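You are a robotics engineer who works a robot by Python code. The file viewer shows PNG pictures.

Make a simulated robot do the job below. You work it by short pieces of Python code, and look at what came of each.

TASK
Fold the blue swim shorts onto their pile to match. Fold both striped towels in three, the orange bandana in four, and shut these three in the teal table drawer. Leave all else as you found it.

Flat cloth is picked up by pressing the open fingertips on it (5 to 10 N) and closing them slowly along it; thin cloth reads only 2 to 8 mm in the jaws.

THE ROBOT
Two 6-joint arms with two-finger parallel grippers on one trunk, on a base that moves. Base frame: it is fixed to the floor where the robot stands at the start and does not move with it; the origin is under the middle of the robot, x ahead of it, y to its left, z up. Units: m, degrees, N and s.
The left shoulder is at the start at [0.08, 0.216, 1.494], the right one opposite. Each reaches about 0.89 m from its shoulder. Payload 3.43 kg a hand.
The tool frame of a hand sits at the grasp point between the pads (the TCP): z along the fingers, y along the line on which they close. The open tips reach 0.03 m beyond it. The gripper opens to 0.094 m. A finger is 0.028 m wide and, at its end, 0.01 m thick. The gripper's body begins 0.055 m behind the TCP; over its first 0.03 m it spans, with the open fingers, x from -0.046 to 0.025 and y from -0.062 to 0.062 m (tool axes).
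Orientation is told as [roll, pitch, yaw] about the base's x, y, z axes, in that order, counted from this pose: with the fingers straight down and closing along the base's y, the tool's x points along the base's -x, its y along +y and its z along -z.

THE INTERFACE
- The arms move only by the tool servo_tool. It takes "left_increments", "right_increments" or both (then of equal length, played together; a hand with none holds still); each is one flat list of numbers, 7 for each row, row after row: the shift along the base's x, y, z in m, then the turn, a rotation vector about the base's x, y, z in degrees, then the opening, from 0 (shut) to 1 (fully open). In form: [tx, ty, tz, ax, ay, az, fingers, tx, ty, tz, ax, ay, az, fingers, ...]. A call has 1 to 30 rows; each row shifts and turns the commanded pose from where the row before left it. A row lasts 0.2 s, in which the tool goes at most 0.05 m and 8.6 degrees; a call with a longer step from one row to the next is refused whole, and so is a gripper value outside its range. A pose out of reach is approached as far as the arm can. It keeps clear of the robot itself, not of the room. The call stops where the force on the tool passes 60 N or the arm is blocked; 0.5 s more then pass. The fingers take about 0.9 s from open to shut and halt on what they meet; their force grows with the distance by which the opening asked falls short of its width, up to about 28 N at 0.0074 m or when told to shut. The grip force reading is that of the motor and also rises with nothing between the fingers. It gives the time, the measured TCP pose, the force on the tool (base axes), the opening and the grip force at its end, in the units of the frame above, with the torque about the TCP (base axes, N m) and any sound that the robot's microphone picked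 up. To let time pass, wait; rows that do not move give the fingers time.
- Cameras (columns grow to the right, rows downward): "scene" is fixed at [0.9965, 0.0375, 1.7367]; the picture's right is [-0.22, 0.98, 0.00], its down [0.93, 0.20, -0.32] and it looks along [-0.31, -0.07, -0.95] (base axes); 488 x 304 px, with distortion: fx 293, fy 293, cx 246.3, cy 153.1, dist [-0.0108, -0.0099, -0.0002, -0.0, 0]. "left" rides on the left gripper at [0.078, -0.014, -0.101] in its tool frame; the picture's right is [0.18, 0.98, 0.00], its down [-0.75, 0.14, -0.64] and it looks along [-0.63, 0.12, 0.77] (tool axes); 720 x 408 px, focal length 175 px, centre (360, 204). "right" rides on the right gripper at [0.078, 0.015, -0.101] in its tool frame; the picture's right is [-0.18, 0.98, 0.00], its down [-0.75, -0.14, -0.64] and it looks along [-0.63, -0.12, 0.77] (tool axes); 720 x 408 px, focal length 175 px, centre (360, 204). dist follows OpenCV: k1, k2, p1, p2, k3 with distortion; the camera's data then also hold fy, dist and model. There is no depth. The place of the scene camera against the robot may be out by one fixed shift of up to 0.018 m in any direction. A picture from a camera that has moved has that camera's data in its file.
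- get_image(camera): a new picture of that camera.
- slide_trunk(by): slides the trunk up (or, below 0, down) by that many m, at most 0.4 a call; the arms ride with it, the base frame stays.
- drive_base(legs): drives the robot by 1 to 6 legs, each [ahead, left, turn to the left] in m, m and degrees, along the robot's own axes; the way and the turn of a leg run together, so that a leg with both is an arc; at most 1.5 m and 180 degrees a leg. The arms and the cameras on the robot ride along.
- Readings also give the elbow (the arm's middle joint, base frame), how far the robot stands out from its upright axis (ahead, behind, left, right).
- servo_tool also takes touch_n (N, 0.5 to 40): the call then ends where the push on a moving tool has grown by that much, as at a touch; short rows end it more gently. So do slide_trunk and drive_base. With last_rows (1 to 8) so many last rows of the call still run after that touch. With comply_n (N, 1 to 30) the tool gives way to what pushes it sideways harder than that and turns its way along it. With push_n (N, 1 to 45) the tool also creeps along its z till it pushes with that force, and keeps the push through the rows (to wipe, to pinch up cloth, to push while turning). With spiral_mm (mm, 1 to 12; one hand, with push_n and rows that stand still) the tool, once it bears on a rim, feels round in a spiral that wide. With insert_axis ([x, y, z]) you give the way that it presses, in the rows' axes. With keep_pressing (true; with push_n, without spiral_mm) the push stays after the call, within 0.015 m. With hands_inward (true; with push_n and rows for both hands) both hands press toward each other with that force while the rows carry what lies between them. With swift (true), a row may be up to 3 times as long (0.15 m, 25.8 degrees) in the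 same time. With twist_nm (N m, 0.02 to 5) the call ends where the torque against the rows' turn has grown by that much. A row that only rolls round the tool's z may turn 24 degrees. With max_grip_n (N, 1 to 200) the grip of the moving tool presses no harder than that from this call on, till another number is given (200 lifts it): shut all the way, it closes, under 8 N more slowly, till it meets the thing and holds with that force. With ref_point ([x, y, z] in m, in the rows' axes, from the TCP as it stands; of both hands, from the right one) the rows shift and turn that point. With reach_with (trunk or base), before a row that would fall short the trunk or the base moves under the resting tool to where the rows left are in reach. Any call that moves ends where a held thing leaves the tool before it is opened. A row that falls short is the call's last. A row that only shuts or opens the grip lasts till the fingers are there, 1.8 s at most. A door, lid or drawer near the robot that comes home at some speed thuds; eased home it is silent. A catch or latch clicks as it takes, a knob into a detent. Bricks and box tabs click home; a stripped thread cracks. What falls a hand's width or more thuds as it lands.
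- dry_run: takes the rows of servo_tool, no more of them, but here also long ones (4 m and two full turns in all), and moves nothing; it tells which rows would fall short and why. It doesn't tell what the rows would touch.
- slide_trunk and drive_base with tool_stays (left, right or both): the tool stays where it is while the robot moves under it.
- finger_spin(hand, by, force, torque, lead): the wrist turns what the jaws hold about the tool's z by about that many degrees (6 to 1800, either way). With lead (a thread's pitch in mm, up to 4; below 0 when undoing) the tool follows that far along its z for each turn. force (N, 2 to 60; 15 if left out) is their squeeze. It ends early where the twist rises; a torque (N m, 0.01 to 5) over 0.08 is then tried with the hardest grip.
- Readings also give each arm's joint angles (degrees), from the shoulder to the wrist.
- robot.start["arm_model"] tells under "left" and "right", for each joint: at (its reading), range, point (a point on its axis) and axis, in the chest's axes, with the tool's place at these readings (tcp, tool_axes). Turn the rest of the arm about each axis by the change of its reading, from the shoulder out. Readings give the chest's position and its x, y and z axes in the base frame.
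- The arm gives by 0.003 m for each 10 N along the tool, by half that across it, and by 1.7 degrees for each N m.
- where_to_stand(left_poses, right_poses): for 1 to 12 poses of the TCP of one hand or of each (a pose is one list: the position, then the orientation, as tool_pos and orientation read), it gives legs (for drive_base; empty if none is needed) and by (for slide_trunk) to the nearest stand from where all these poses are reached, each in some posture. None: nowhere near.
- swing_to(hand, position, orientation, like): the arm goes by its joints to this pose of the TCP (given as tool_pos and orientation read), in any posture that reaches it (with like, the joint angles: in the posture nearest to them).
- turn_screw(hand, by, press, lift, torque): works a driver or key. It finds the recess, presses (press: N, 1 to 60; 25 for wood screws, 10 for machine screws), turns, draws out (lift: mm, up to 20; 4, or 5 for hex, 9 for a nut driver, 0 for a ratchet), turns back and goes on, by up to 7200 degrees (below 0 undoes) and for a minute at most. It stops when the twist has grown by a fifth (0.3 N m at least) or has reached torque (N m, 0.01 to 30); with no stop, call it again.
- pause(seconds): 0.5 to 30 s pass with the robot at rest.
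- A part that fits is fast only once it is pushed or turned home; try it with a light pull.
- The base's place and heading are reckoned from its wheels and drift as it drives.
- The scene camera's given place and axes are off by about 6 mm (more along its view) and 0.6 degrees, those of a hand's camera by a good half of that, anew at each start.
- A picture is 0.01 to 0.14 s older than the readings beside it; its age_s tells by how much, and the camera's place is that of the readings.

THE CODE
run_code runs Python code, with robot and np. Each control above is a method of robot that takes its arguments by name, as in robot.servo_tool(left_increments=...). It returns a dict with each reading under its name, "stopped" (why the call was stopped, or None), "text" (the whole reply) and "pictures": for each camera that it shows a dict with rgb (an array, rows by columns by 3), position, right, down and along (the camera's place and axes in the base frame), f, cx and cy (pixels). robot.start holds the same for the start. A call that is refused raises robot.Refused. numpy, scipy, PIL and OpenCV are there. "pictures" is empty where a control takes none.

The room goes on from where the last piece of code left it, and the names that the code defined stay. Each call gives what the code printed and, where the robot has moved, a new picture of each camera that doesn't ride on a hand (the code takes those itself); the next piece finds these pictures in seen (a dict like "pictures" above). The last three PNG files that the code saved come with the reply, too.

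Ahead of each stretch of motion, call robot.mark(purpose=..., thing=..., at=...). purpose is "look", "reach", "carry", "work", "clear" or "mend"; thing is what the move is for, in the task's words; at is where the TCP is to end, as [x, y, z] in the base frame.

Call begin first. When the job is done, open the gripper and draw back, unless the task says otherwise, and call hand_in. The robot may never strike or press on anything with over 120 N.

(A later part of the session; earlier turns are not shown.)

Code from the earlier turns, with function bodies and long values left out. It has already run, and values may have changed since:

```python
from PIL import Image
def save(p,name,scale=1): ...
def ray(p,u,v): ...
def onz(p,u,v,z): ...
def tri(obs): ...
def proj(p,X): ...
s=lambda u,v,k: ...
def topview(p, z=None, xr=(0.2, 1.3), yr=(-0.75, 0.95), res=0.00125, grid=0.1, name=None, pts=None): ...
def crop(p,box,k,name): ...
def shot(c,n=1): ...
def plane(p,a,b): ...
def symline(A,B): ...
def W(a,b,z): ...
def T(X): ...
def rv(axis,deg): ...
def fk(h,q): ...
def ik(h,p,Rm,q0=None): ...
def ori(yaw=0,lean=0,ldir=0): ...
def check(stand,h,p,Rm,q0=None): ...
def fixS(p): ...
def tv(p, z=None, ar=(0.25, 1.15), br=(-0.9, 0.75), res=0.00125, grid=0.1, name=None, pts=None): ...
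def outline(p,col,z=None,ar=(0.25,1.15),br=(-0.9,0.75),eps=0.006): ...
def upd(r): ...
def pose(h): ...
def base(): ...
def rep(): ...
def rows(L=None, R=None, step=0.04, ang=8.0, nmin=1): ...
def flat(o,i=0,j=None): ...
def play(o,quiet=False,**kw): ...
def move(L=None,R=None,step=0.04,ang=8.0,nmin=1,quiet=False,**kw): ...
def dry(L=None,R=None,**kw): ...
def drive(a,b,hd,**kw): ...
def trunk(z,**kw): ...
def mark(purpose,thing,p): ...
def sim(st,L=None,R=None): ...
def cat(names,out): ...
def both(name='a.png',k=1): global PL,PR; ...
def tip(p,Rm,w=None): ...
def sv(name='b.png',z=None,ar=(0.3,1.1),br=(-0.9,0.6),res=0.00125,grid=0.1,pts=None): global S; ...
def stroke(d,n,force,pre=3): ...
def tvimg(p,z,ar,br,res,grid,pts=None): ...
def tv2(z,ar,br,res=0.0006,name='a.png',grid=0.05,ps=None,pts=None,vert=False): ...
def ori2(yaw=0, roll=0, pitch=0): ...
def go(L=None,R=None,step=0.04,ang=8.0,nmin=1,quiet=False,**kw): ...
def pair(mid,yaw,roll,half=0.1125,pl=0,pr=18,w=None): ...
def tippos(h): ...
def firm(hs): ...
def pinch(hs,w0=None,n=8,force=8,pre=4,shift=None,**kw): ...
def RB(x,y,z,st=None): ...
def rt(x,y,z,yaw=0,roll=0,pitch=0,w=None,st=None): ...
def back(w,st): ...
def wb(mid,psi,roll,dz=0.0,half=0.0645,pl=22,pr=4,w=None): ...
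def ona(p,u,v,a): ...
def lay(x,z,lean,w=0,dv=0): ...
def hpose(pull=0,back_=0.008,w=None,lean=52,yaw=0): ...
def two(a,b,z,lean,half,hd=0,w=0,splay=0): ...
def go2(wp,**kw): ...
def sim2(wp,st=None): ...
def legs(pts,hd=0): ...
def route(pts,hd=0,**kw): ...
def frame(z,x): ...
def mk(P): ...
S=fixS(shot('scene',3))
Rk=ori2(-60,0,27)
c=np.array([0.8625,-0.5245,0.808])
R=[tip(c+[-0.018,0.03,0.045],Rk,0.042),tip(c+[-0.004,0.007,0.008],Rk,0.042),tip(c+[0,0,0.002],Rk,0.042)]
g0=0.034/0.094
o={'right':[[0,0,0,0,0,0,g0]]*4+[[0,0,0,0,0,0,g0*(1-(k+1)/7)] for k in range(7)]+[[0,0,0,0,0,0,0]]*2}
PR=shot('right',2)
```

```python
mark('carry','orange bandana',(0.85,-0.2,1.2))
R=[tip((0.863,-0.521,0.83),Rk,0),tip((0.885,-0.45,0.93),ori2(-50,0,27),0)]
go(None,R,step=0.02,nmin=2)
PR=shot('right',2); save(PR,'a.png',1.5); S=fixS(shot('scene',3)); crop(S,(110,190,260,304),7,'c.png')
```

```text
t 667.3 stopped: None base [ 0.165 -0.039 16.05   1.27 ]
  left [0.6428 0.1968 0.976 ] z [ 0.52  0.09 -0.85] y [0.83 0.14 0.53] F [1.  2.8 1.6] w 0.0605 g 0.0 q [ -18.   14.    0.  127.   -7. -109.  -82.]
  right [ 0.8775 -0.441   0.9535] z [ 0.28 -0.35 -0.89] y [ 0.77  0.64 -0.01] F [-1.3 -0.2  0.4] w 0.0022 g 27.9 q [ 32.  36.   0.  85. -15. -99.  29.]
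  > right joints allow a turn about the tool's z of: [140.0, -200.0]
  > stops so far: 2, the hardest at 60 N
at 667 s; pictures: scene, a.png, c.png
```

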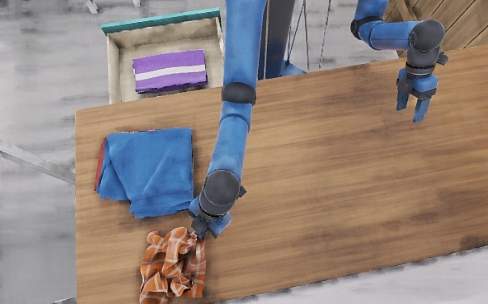

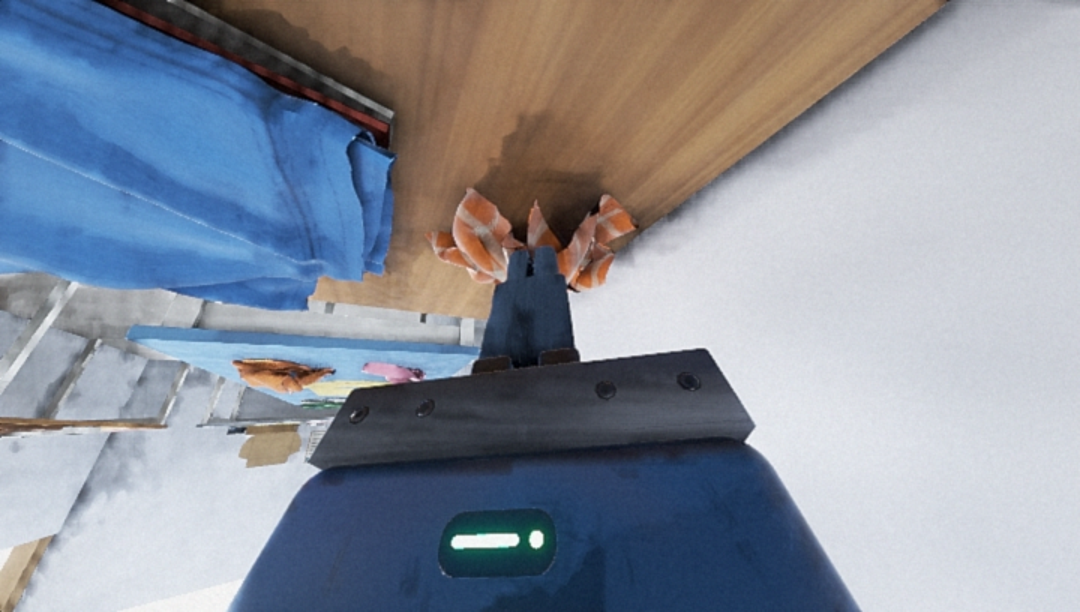

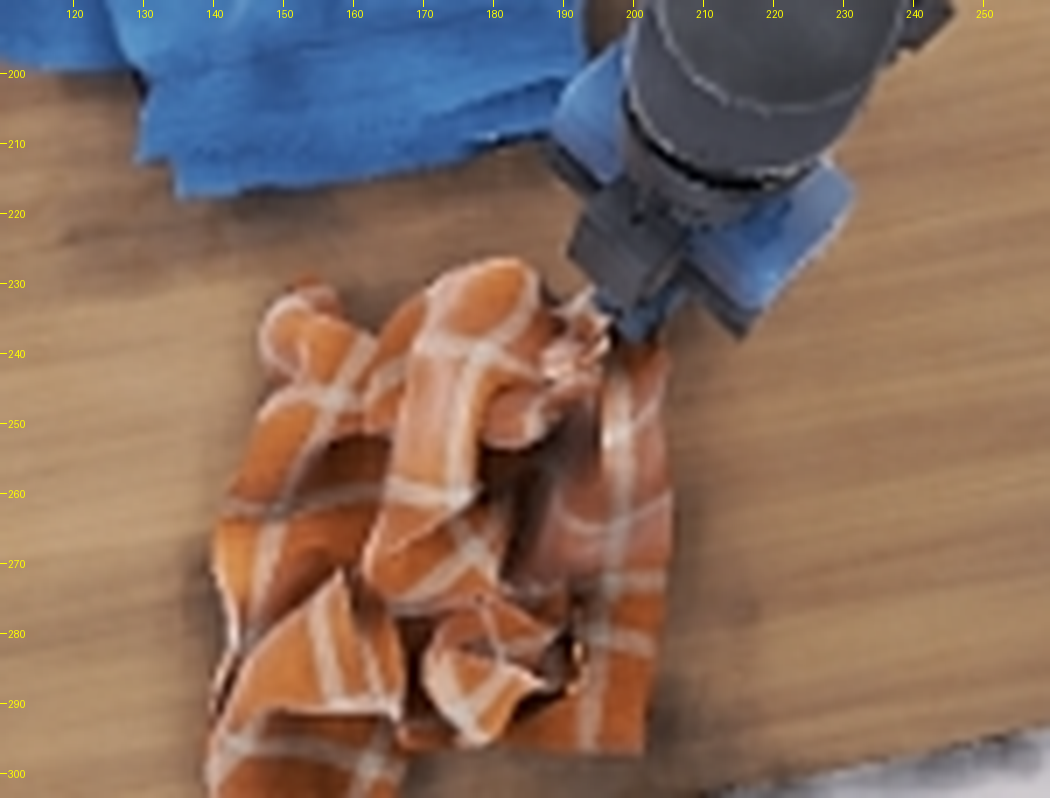

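```python
R=[tip((0.90,-0.36,1.08),ori2(-35,0,42),0)]
go(None,R,step=0.03,quiet=True)
trunk(1.45)
R=[tip((0.80,-0.12,1.41),ori2(-2,0,68),0)]
L=[tip((0.70,0.13,1.06),ori2(-90,35,25),0.07)]
sim(base(),L,R)
go(L,R,step=0.03)
both('h.png',1.5); S=fixS(shot('scene',3)); crop(S,(260,80,488,260),5,'c.png')
```

```text
t 671.9 stopped: None base [ 0.165 -0.039 16.05   1.45 ]
  left [0.6428 0.197  1.1545] z [ 0.52  0.09 -0.85] y [0.84 0.14 0.53] F [-0.1  2.4  0.6] w 0.0605 g 0.1 q [ -18.   14.    0.  127.   -7. -109.  -82.]
  right [ 0.8835 -0.3486  1.2816] z [ 0.55 -0.38 -0.74] y [0.58 0.82 0.  ] F [-3.8 -0.   1.3] w 0.0022 g 27.7 q [  22.   39.    0.  106.  -20. -106.   17.]
  > stops so far: 2, the hardest at 60 N
left [0.684 0.143 1.082] [-10.  11.   0. 110.  28. -89. -96.] err 0.0 elbow [0.29 0.2  1.1 ]
right [ 0.772 -0.119  1.421] [  -6.   37.    0.  140.  -23. -109.    1.] err 0.0 elbow [ 0.53 -0.13  1.18]
t 675.4 stopped: None base [ 0.165 -0.039 16.05   1.45 ]
  left [0.6839 0.143  1.0834] z [ 0.52 -0.42 -0.74] y [0.82 0.01 0.57] F [ 0.2  1.2 -1. ] w 0.0684 g 0.1 q [-10.  11.   0. 111.  28. -89. -95.]
  right [ 0.7732 -0.118   1.4222] z [ 0.93 -0.03 -0.37] y [ 0.03  1.   -0.  ] F [-1.4 -0.2  2.9] w 0.0022 g 28.3 q [  -6.   37.    0.  140.  -23. -110.    1.]
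  > left joints allow a turn about the tool's z of: [70.0, -260.0]
  > right joints allow a turn about the tool's z of: [170.0, -170.0]
  > stops so far: 2, the hardest at 60 N
at 678 s; pictures: scene, h.png, c.png
```

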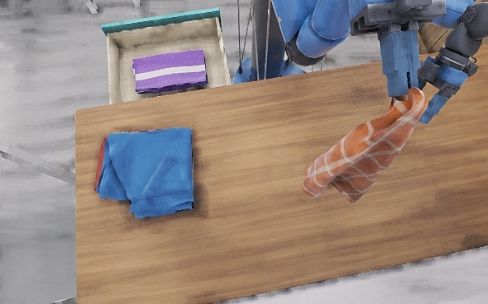

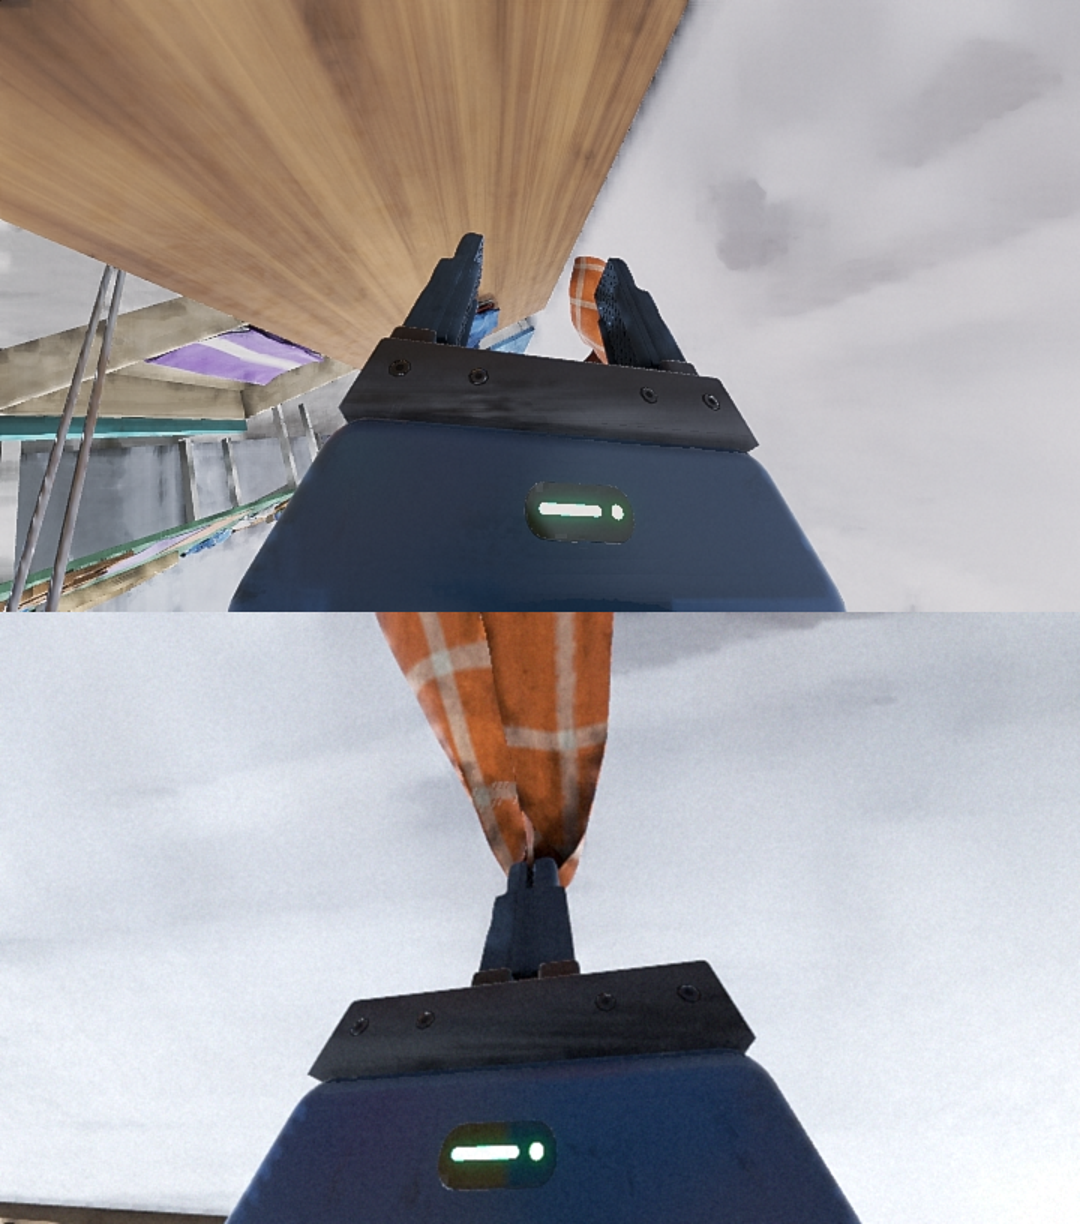

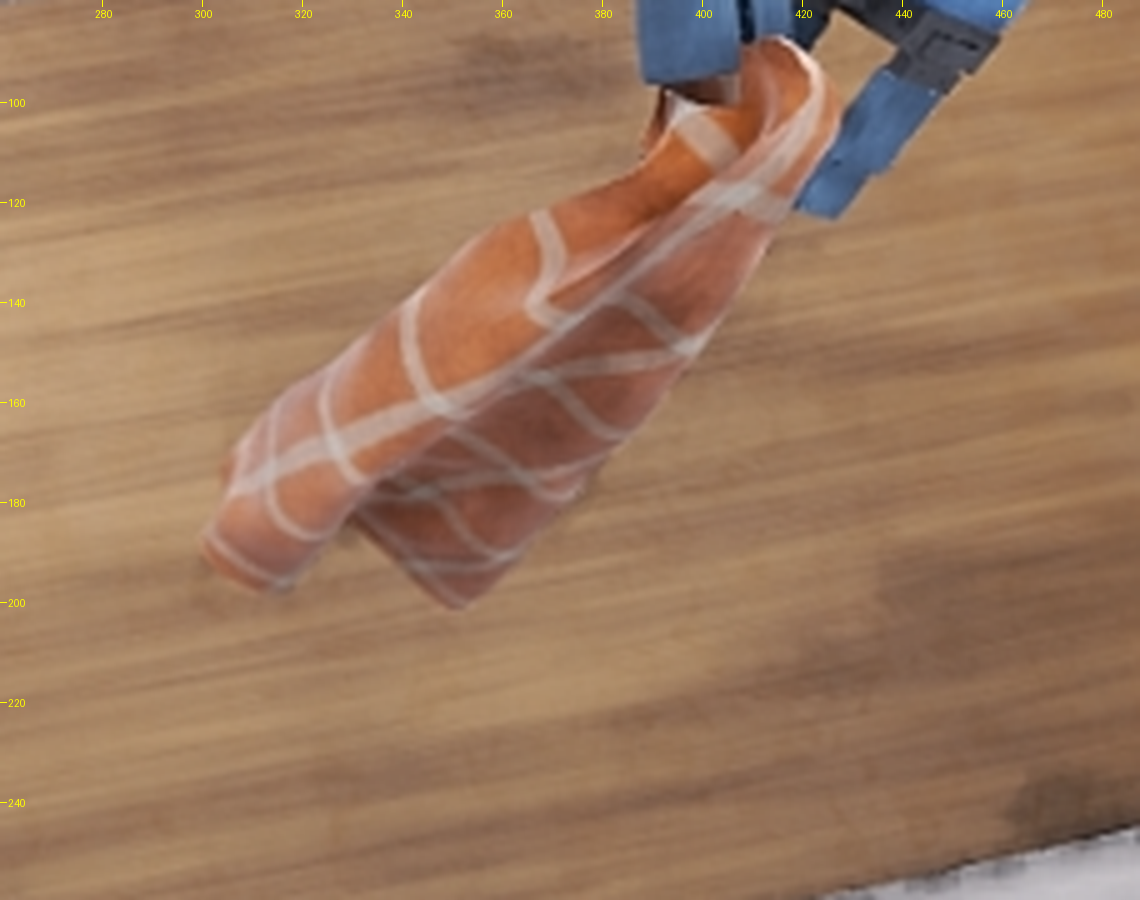

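```python
mark('reach','orange bandana',(0.76,0.0,1.08))
L=[tip((0.745,0.05,1.10),frame((0.38,-0.92,-0.08),(0.92,0.38,0)),0.08)]
sim(base(),L,None)
go(L,None,step=0.03)
PL=shot('left',4);S=fixS(shot('scene',4));PR=shot('right',2)
save(PL,'h.png',1.5); crop(S,(280,80,440,220),7,'c.png')
Image.fromarray(np.rot90(PL['rgb'][40:230,240:620])).resize((190*3,380*3),Image.LANCZOS).save('a.png')
```

```text
left [0.734 0.078 1.102] [  -7.   20.    0.   76.   84.  -77. -172.] err 0.0018 elbow [0.34 0.22 1.12]
t 681.2 stopped: None base [ 0.165 -0.039 16.05   1.45 ]
  left [0.7335 0.0759 1.1028] z [ 0.38 -0.92 -0.08] y [ 0.03 -0.07  1.  ] F [ 1.8 -0.4 -1.7] w 0.081 g 0.0 q [  -7.   20.    0.   77.   84.  -77. -172.]
  right [ 0.7725 -0.1177  1.4229] z [ 0.93 -0.03 -0.37] y [ 0.03  1.   -0.  ] F [-0.1 -1.   1.1] w 0.0022 g 27.5 q [  -6.   37.    0.  140.  -23. -110.    1.]
  > left joints allow a turn about the tool's z of: [0.0, -340.0]
  > stops so far: 2, the hardest at 60 N
at 681 s; pictures: scene, h.png, c.png, a.png
```

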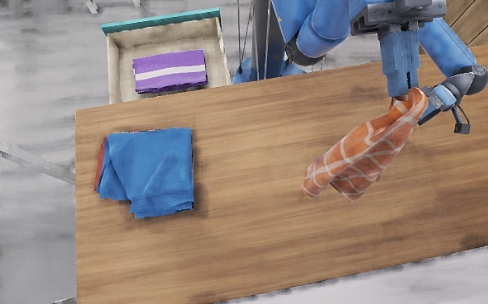

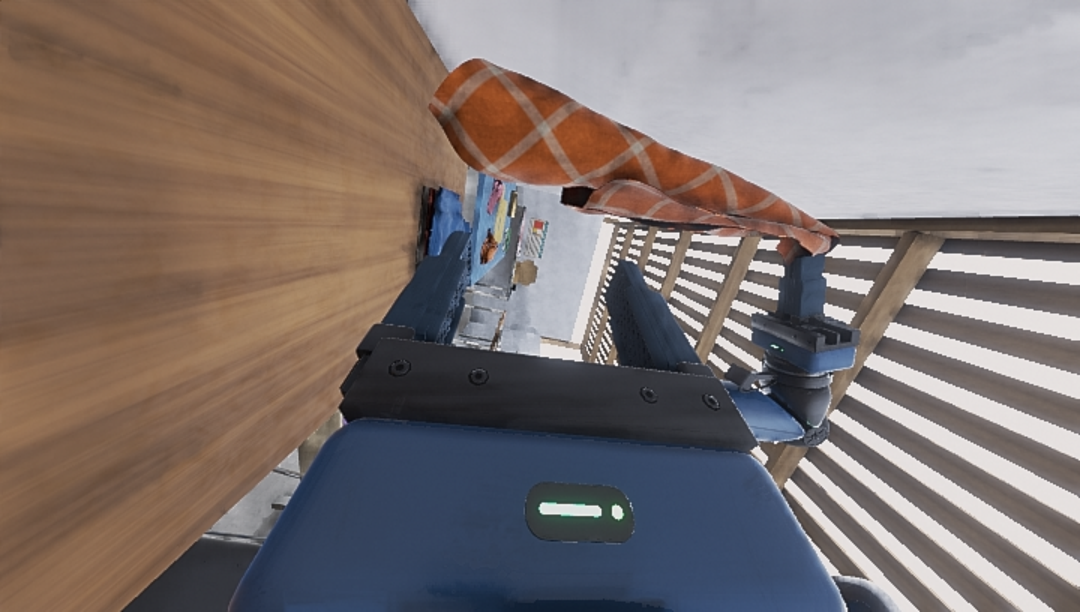

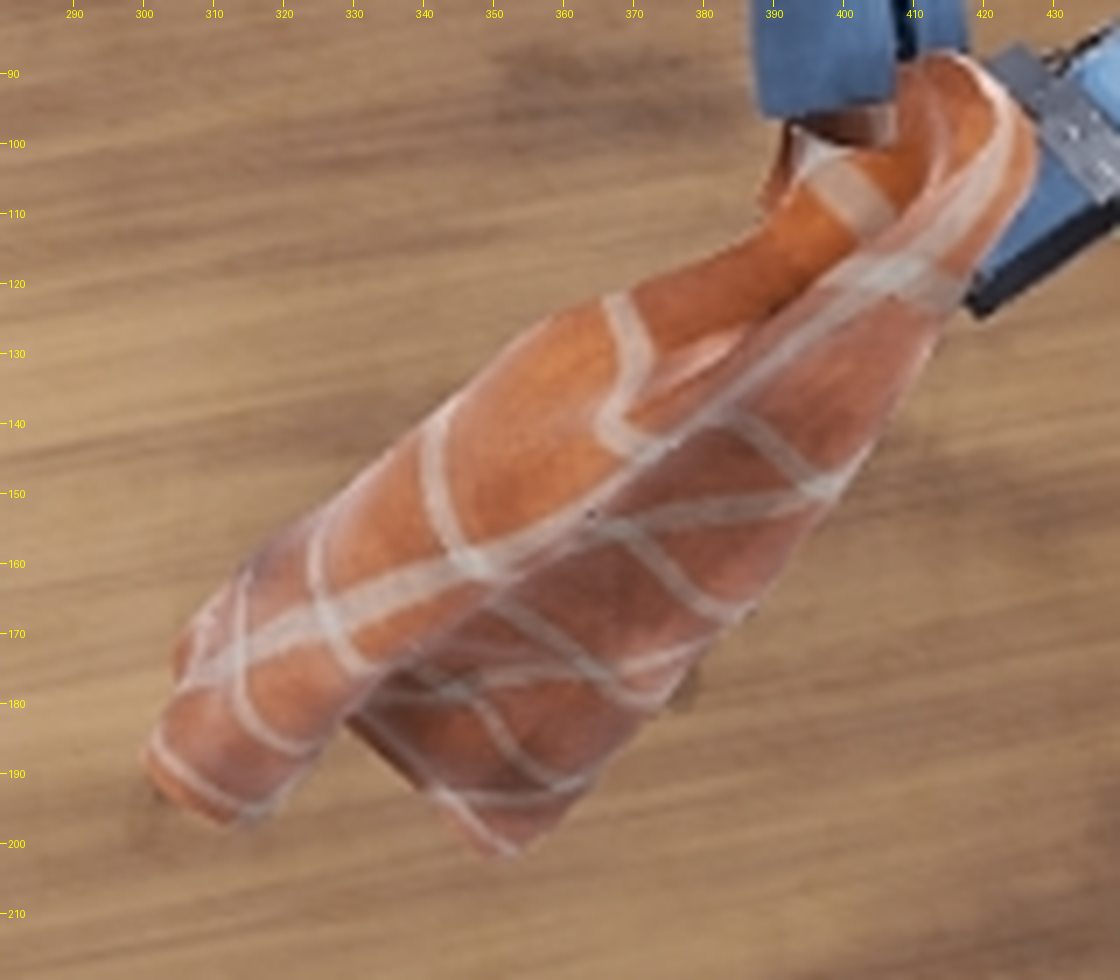

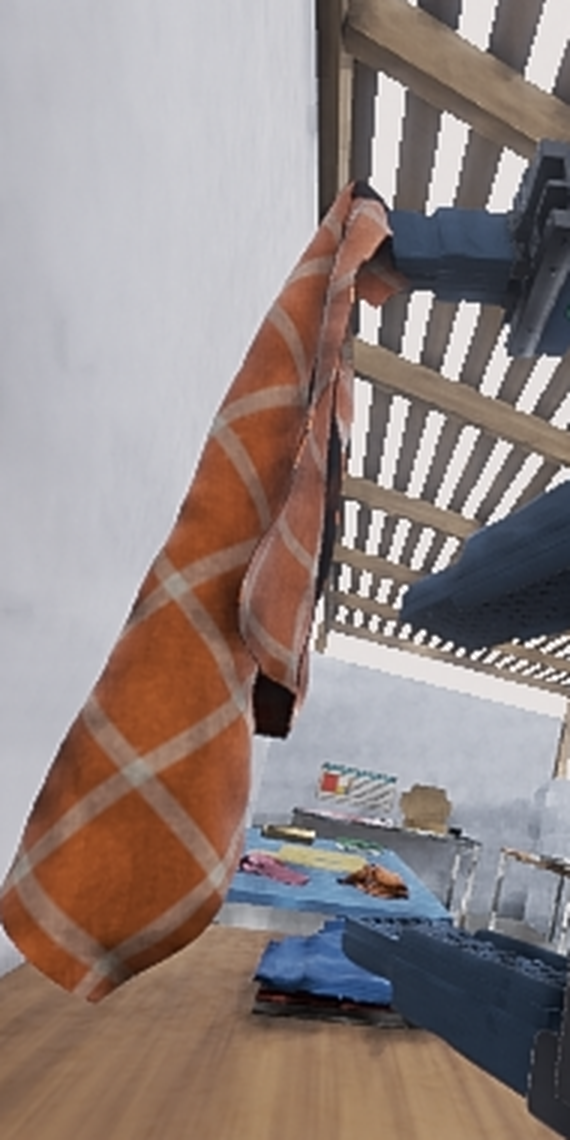

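```python
PL=shot('left',1);S=fixS(shot('scene',1));PLb=shot('left',1)
print(np.abs(PL['rgb'].astype(int)-PLb['rgb']).max(2)[30:170,280:560].mean(), PL.get('age_s'))
crop(PL,(275,25,575,185),4,'a.png'); crop(PL,(355,105,475,165),10,'b.png')
for n,o in [('bottom',[(PL,287,70),(S,352,202)]),('bottom2',[(PL,287,70),(S,312,198)]),('bulge',[(PL,317,39),(S,352,202)]),('dark',[(PL,374,131),(S,301,188)]),('dark2',[(PL,374,131),(S,314,198)]),('dark3',[(PL,374,135),(S,304,172)])]:
    X,e=tri(o);print(n,T(X).round(3),e)
print(tippos('right'),proj(PL,W(*tippos('right'))),proj(S,W(*tippos('right'))))
```

```text
5.375484693877551 0.047
bottom [ 0.861 -0.056  0.986] [0.0199, 0.0199]
bottom2 [ 0.856 -0.139  0.954] [0.0084, 0.0084]
bulge [ 0.883 -0.063  1.018] [0.0006, 0.0006]
dark [ 0.827 -0.201  1.114] [0.0165, 0.0165]
dark2 [ 0.838 -0.179  1.113] [0.0306, 0.0306]
dark3 [ 0.806 -0.185  1.117] [0.0046, 0.0046]
[ 0.8003 -0.1185  1.4117] [537.0524 167.7332] [397.5115  95.5257]
at 681 s; pictures: a.png, b.png
```

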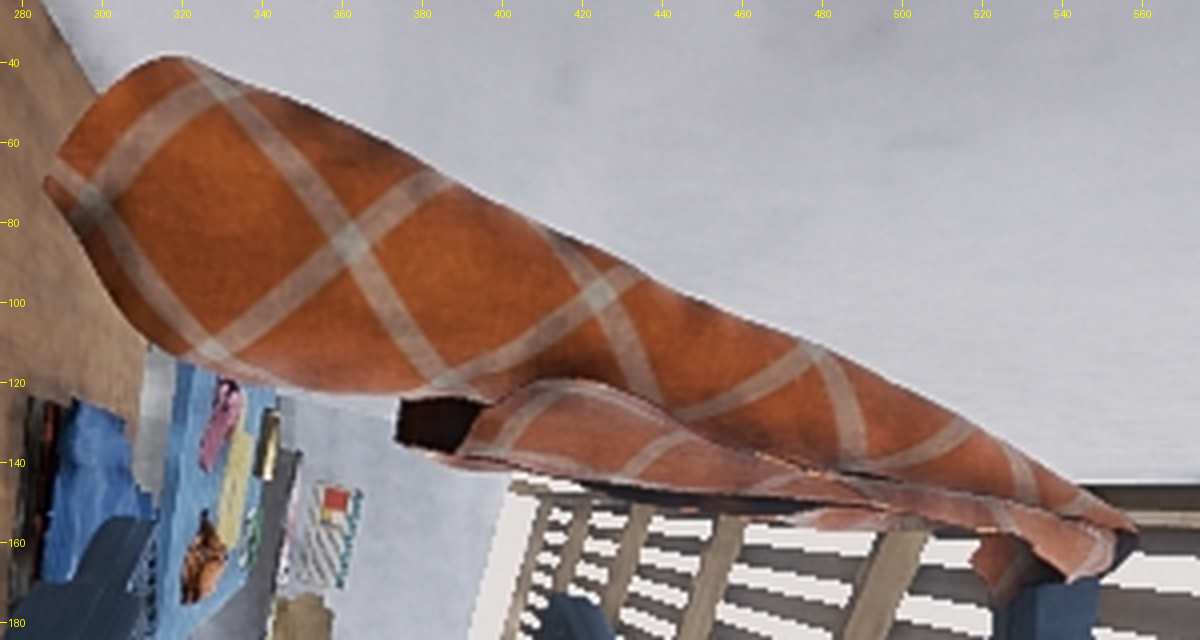

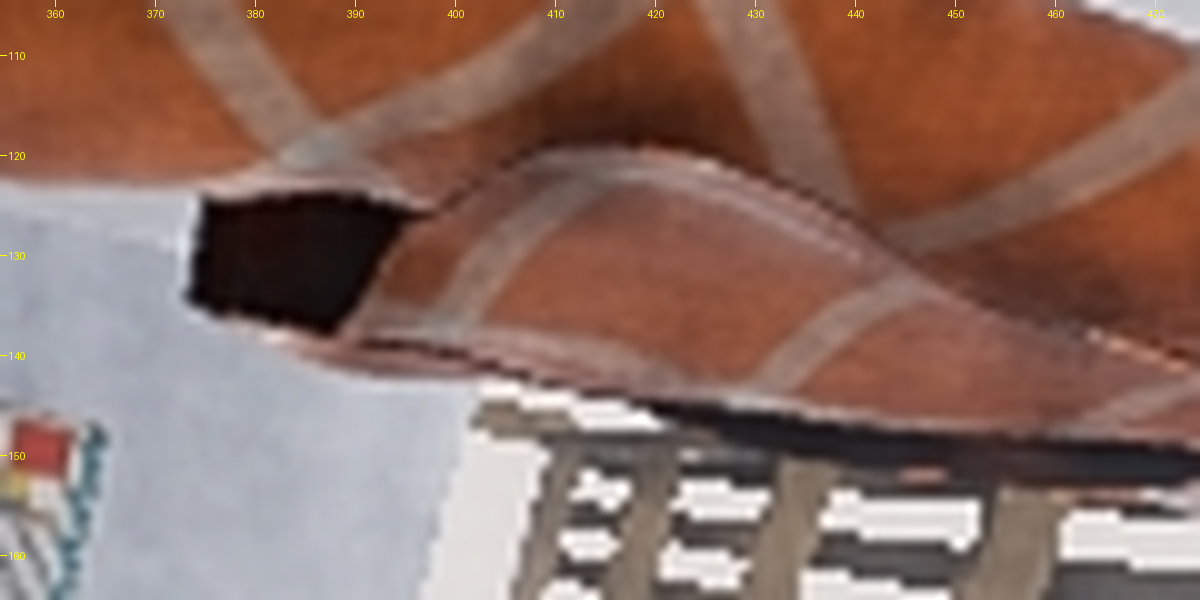

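```python
PLa=PL
Rg=frame((0.74,-0.66,-0.12),(0,0,-1))
L=[tip((0.735,-0.035,1.135),Rg,0.07)]
sim(base(),L,None)
go(L,None,step=0.03)
PL=shot('left',1);S=fixS(shot('scene',1))
save(PL,'h.png',1.5); crop(PL,(260,20,480,250),5,'a.png'); crop(S,(280,80,440,220),6,'c.png')
```

```text
left [ 0.713 -0.015  1.139] [-27.   6.   0. 103.  53. -40. -49.] err 0.0 elbow [0.25 0.18 1.09]
t 684.1 stopped: None base [ 0.165 -0.039 16.05   1.45 ]
  left [ 0.7133 -0.015   1.1383] z [ 0.74 -0.66 -0.11] y [0.67 0.75 0.01] F [ 1.6  1.9 -1.7] w 0.0713 g 0.0 q [-27.   5.   0. 104.  53. -40. -50.]
  right [ 0.7725 -0.1179  1.4229] z [ 0.93 -0.03 -0.37] y [ 0.03  1.   -0.  ] F [-0.  -1.1  1.2] w 0.0022 g 28.0 q [  -6.   37.    0.  140.  -23. -110.    1.]
  > left joints allow a turn about the tool's z of: [120.0, -220.0]
  > stops so far: 2, the hardest at 60 N
at 684 s; pictures: scene, h.png, a.png, c.png
```

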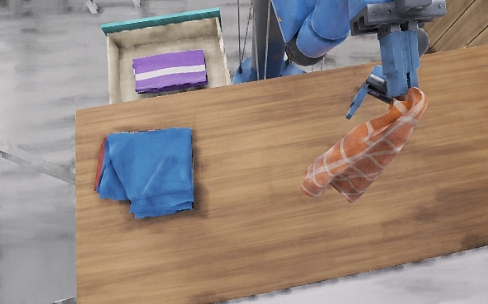

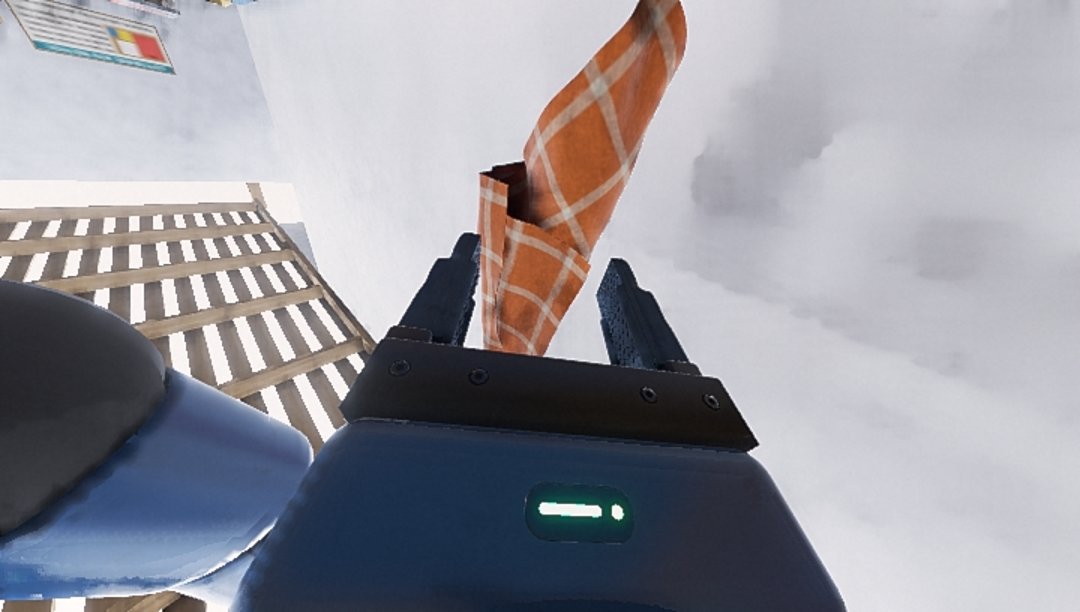

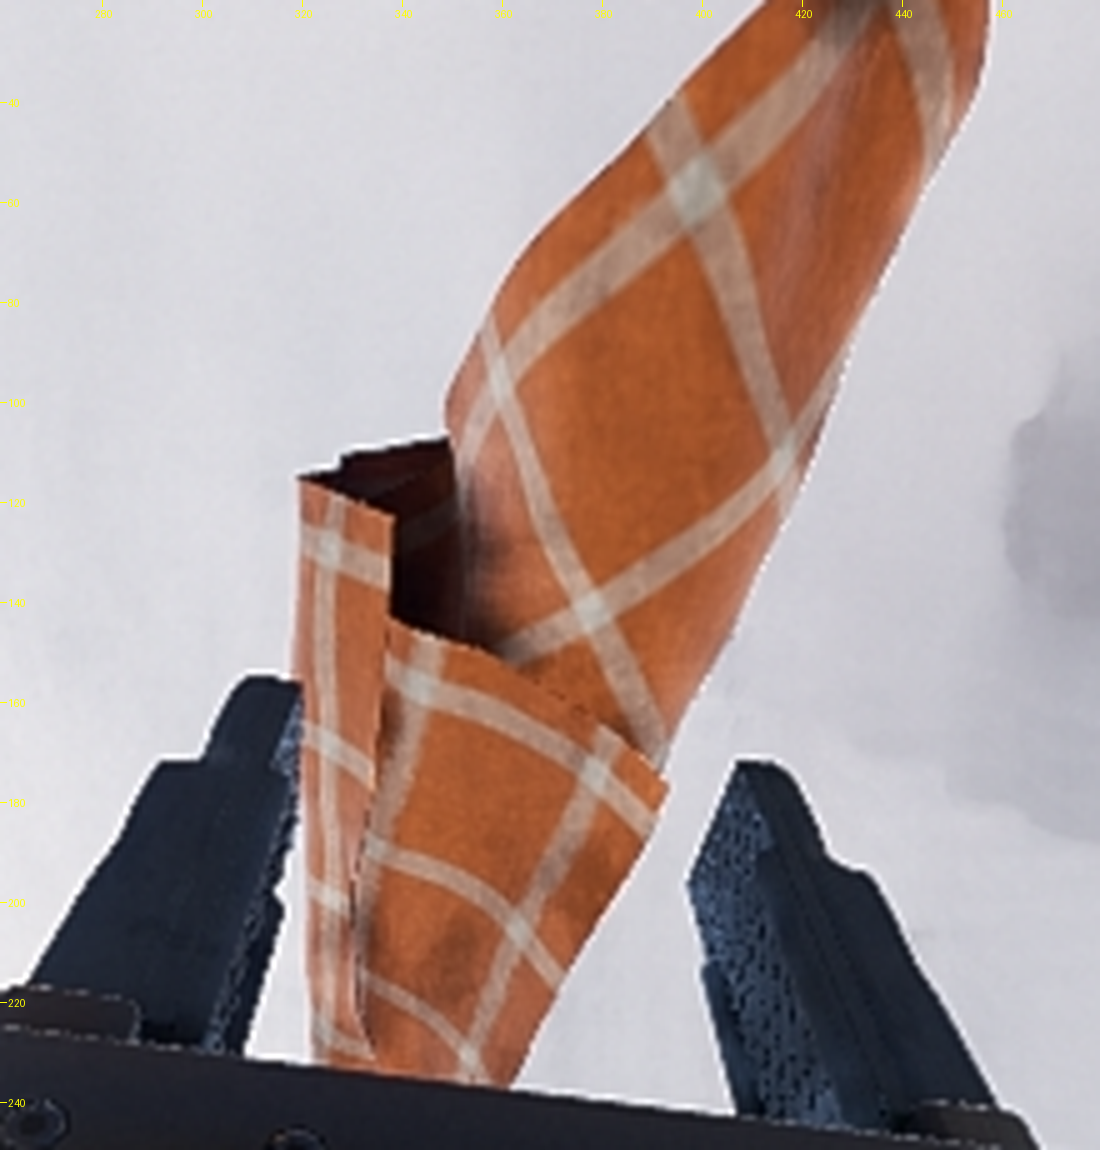

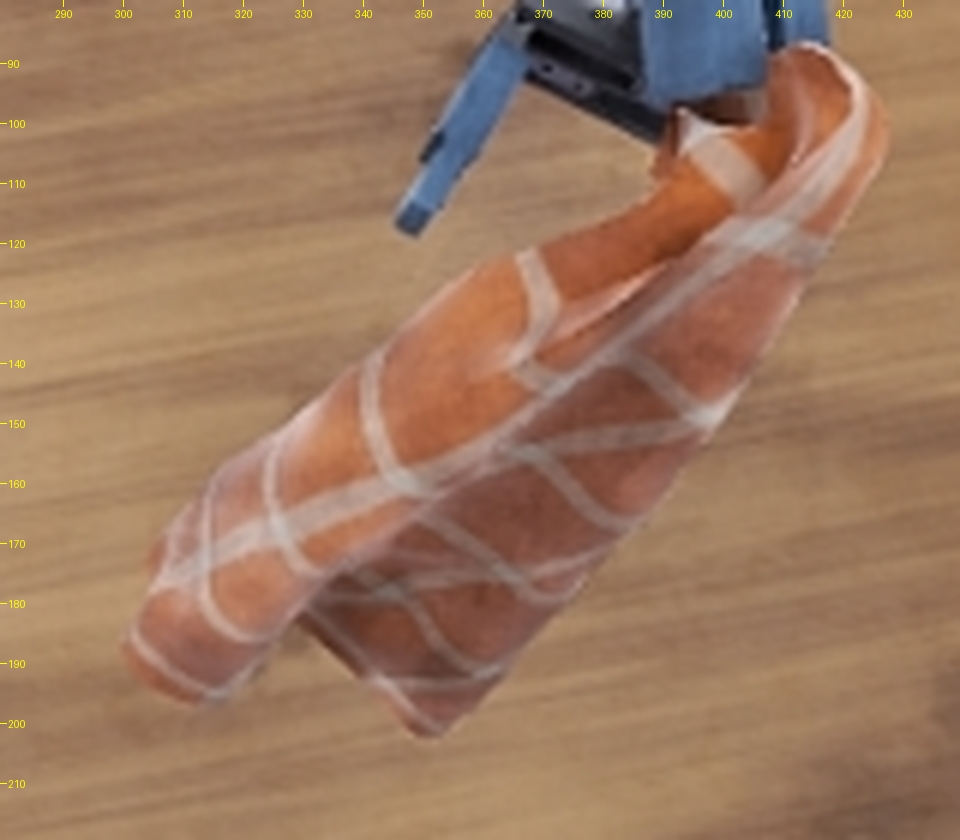

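```python
for n,o in [('cross1',[(PL,379,174),(PLa,414,121)]),('cross2',[(PL,344,156),(PLa,399,137)]),('cross3',[(PL,363,205),(PLa,446,133)]),('corner',[(PL,393,177),(PLa,414,119)]),('body',[(PL,378,142),(PLa,385,119)]),('body2',[(PL,416,112),(PLa,362,85)]),('body3',[(PL,398,57),(PLa,327,111)]),('right fold',[(PL,319,115),(PLa,373,134)]),('right corner',[(PL,338,122),(PLa,381,138)]),('rf scene',[(PL,319,115),(S,304,172)])]:
    X,e=tri(o);print(n,T(X).round(3),e)
print(T(np.array(PL['position'])).round(3),T(np.array(PLa['position'])).round(3))
crop(PLa,(365,105,485,160),10,'b.png')
```

```text
cross1 [ 0.818 -0.065  1.162] [0.0015, 0.0015]
cross2 [ 0.8   -0.117  1.155] [0.0008, 0.0008]
cross3 [ 0.814 -0.076  1.217] [0.0028, 0.0028]
corner [ 0.816 -0.043  1.156] [0.0016, 0.0016]
body [ 0.815 -0.076  1.123] [0.0008, 0.0008]
body2 [ 0.842 -0.051  1.083] [0.0006, 0.0006]
body3 [ 0.808 -0.071  1.041] [0.0006, 0.0006]
right fold [ 0.802 -0.177  1.115] [0.0001, 0.0001]
right corner [ 0.795 -0.13   1.12 ] [0.0073, 0.0073]
rf scene [ 0.81  -0.186  1.116] [0.0008, 0.0008]
[0.622 0.047 1.072] [0.765 0.2   1.096]
at 684 s; pictures: b.png
```

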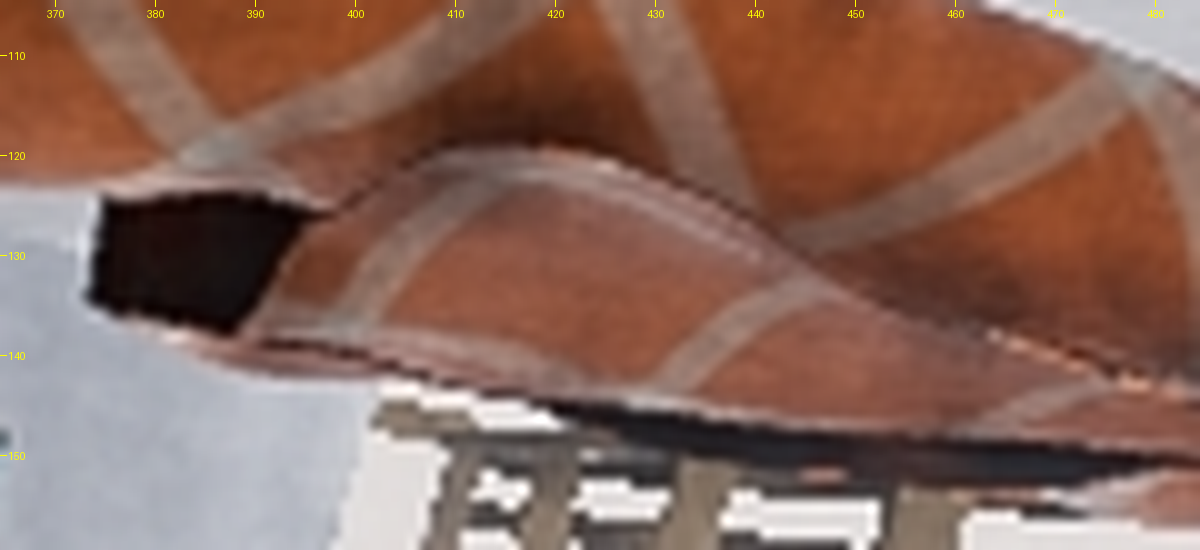

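```python
print([ona(PL,338,122,a).round(3) for a in (0.78,0.79,0.80)],[ona(PL,335,175,a).round(3) for a in (0.78,0.79,0.80)])
PLb=PL
Rg=frame((0.38,-0.92,-0.03),(0,0,-1))
L=[tip((0.768,-0.088,1.129),Rg,0.04)]
sim(base(),L+[tip((0.793,-0.152,1.128),Rg,0.04)],None)
go(L,None,step=0.015,ang=6)
PL=shot('left',1);S=fixS(shot('scene',1))
crop(PL,(270,40,470,250),5,'a.png'); crop(S,(280,80,440,220),6,'c.png')
```

```text
[array([ 0.78 , -0.115,  1.11 ]), array([ 0.79 , -0.125,  1.112]), array([ 0.8  , -0.135,  1.114])] [array([ 0.78 , -0.11 ,  1.176]), array([ 0.79 , -0.12 ,  1.183]), array([ 0.8  , -0.13 ,  1.189])]
left [ 0.757 -0.06   1.13 ] [-23.  24.   0.  73.  84. -61. -81.] err 0.0 elbow [0.36 0.17 1.13]
left [ 0.782 -0.124  1.129] [-30.  31.   0.  62.  86. -54. -86.] err 0.0 elbow [0.39 0.14 1.16]
t 685.7 stopped: None base [ 0.165 -0.039 16.05   1.45 ]
  left [ 0.7561 -0.0602  1.1296] z [ 0.38 -0.92 -0.03] y [ 0.92  0.39 -0.  ] F [ 2.1  0.  -0.5] w 0.0403 g 0.0 q [-23.  23.   0.  75.  83. -61. -80.]
  right [ 0.7724 -0.1179  1.4227] z [ 0.93 -0.03 -0.37] y [ 0.03  1.   -0.  ] F [-0.3 -0.8  0.9] w 0.0022 g 27.5 q [  -6.   37.    0.  140.  -23. -110.    1.]
  > left joints allow a turn about the tool's z of: [90.0, -250.0]
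  > stops so far: 2, the hardest at 60 N
at 686 s; pictures: scene, a.png, c.png
```

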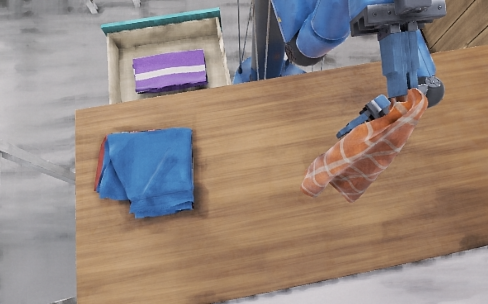

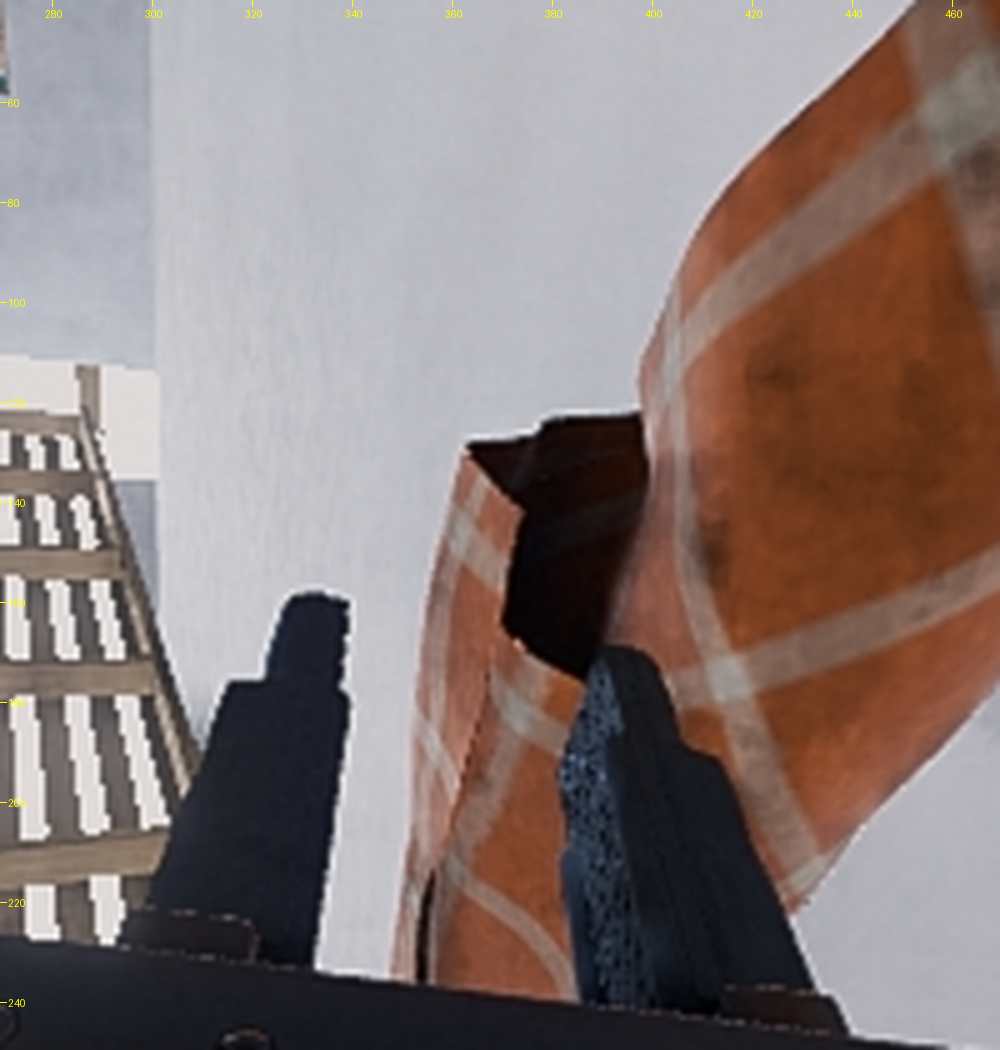

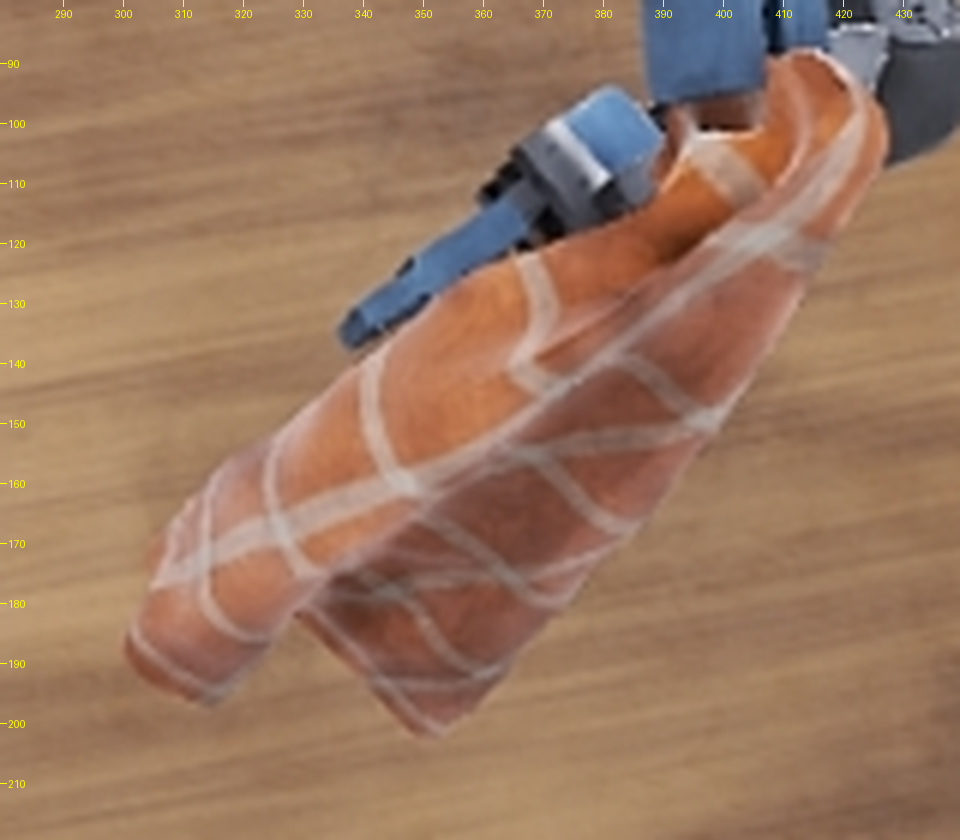

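```python
for n,o in [('corner',[(PL,374,142),(PLb,338,122)]),('cross',[(PL,362,147),(PLb,326,130)]),('line at edge',[(PL,371,155),(PLb,337,134)]),('line2 at edge',[(PL,361,196),(PLb,334,173)]),('fold',[(PL,363,129),(PLb,319,115)]),('leftflap cross',[(PL,373,182),(PLb,344,156)]),('leftflap edge',[(PL,377,169),(PLb,346,147)]),('lobe',[(PL,405,108),(PLb,359,94)]),('lobe2',[(PL,415,176),(PLb,378,142)]),('back',[(PL,378,124),(PLb,328,111)])]:
    X,e=tri(o);print(n,T(X).round(3),e)
print(tippos('left'))
```

```text
corner [ 0.8   -0.135  1.115] [0.0004, 0.0004]
cross [ 0.798 -0.156  1.129] [0.0002, 0.0002]
line at edge [ 0.8   -0.135  1.13 ] [0.0001, 0.0001]
line2 at edge [ 0.798 -0.132  1.186] [0.0006, 0.0006]
fold [ 0.811 -0.188  1.117] [0.0005, 0.0005]
leftflap cross [ 0.801 -0.117  1.155] [0.0, 0.0]
leftflap edge [ 0.805 -0.121  1.142] [0.0017, 0.0017]
lobe [ 0.817 -0.121  1.078] [0.0008, 0.0008]
lobe2 [ 0.819 -0.079  1.125] [0.0, 0.0]
back [ 0.84  -0.202  1.113] [0.0002, 0.0002]
[ 0.7677 -0.0879  1.1286]
at 686 s; pictures: none, as the robot has not moved
```

```python
L=[tip((0.782,-0.108,1.122),Rg,0.03),tip((0.802,-0.157,1.121),Rg,0.03)]
go(L,None,step=0.012,nmin=2)
PL=shot('left',1); crop(PL,(290,90,450,240),6,'a.png')
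```

```text
t 689.0 stopped: None base [ 0.165 -0.039 16.05   1.45 ]
  left [ 0.7907 -0.1291  1.1221] z [ 0.38 -0.92 -0.03] y [ 0.93  0.38 -0.  ] F [ 1.9 -0.1 -1.1] w 0.0302 g 0.0 q [-30.  32.   0.  58.  87. -54. -88.]
  right [ 0.7728 -0.1177  1.4225] z [ 0.93 -0.03 -0.37] y [ 0.03  1.   -0.  ] F [-0.3 -0.7  1.4] w 0.0022 g 28.1 q [  -6.   37.    0.  140.  -23. -110.    1.]
  > left joints allow a turn about the tool's z of: [80.0, -260.0]
  > stops so far: 2, the hardest at 60 N
at 689 s; pictures: scene, a.png
```

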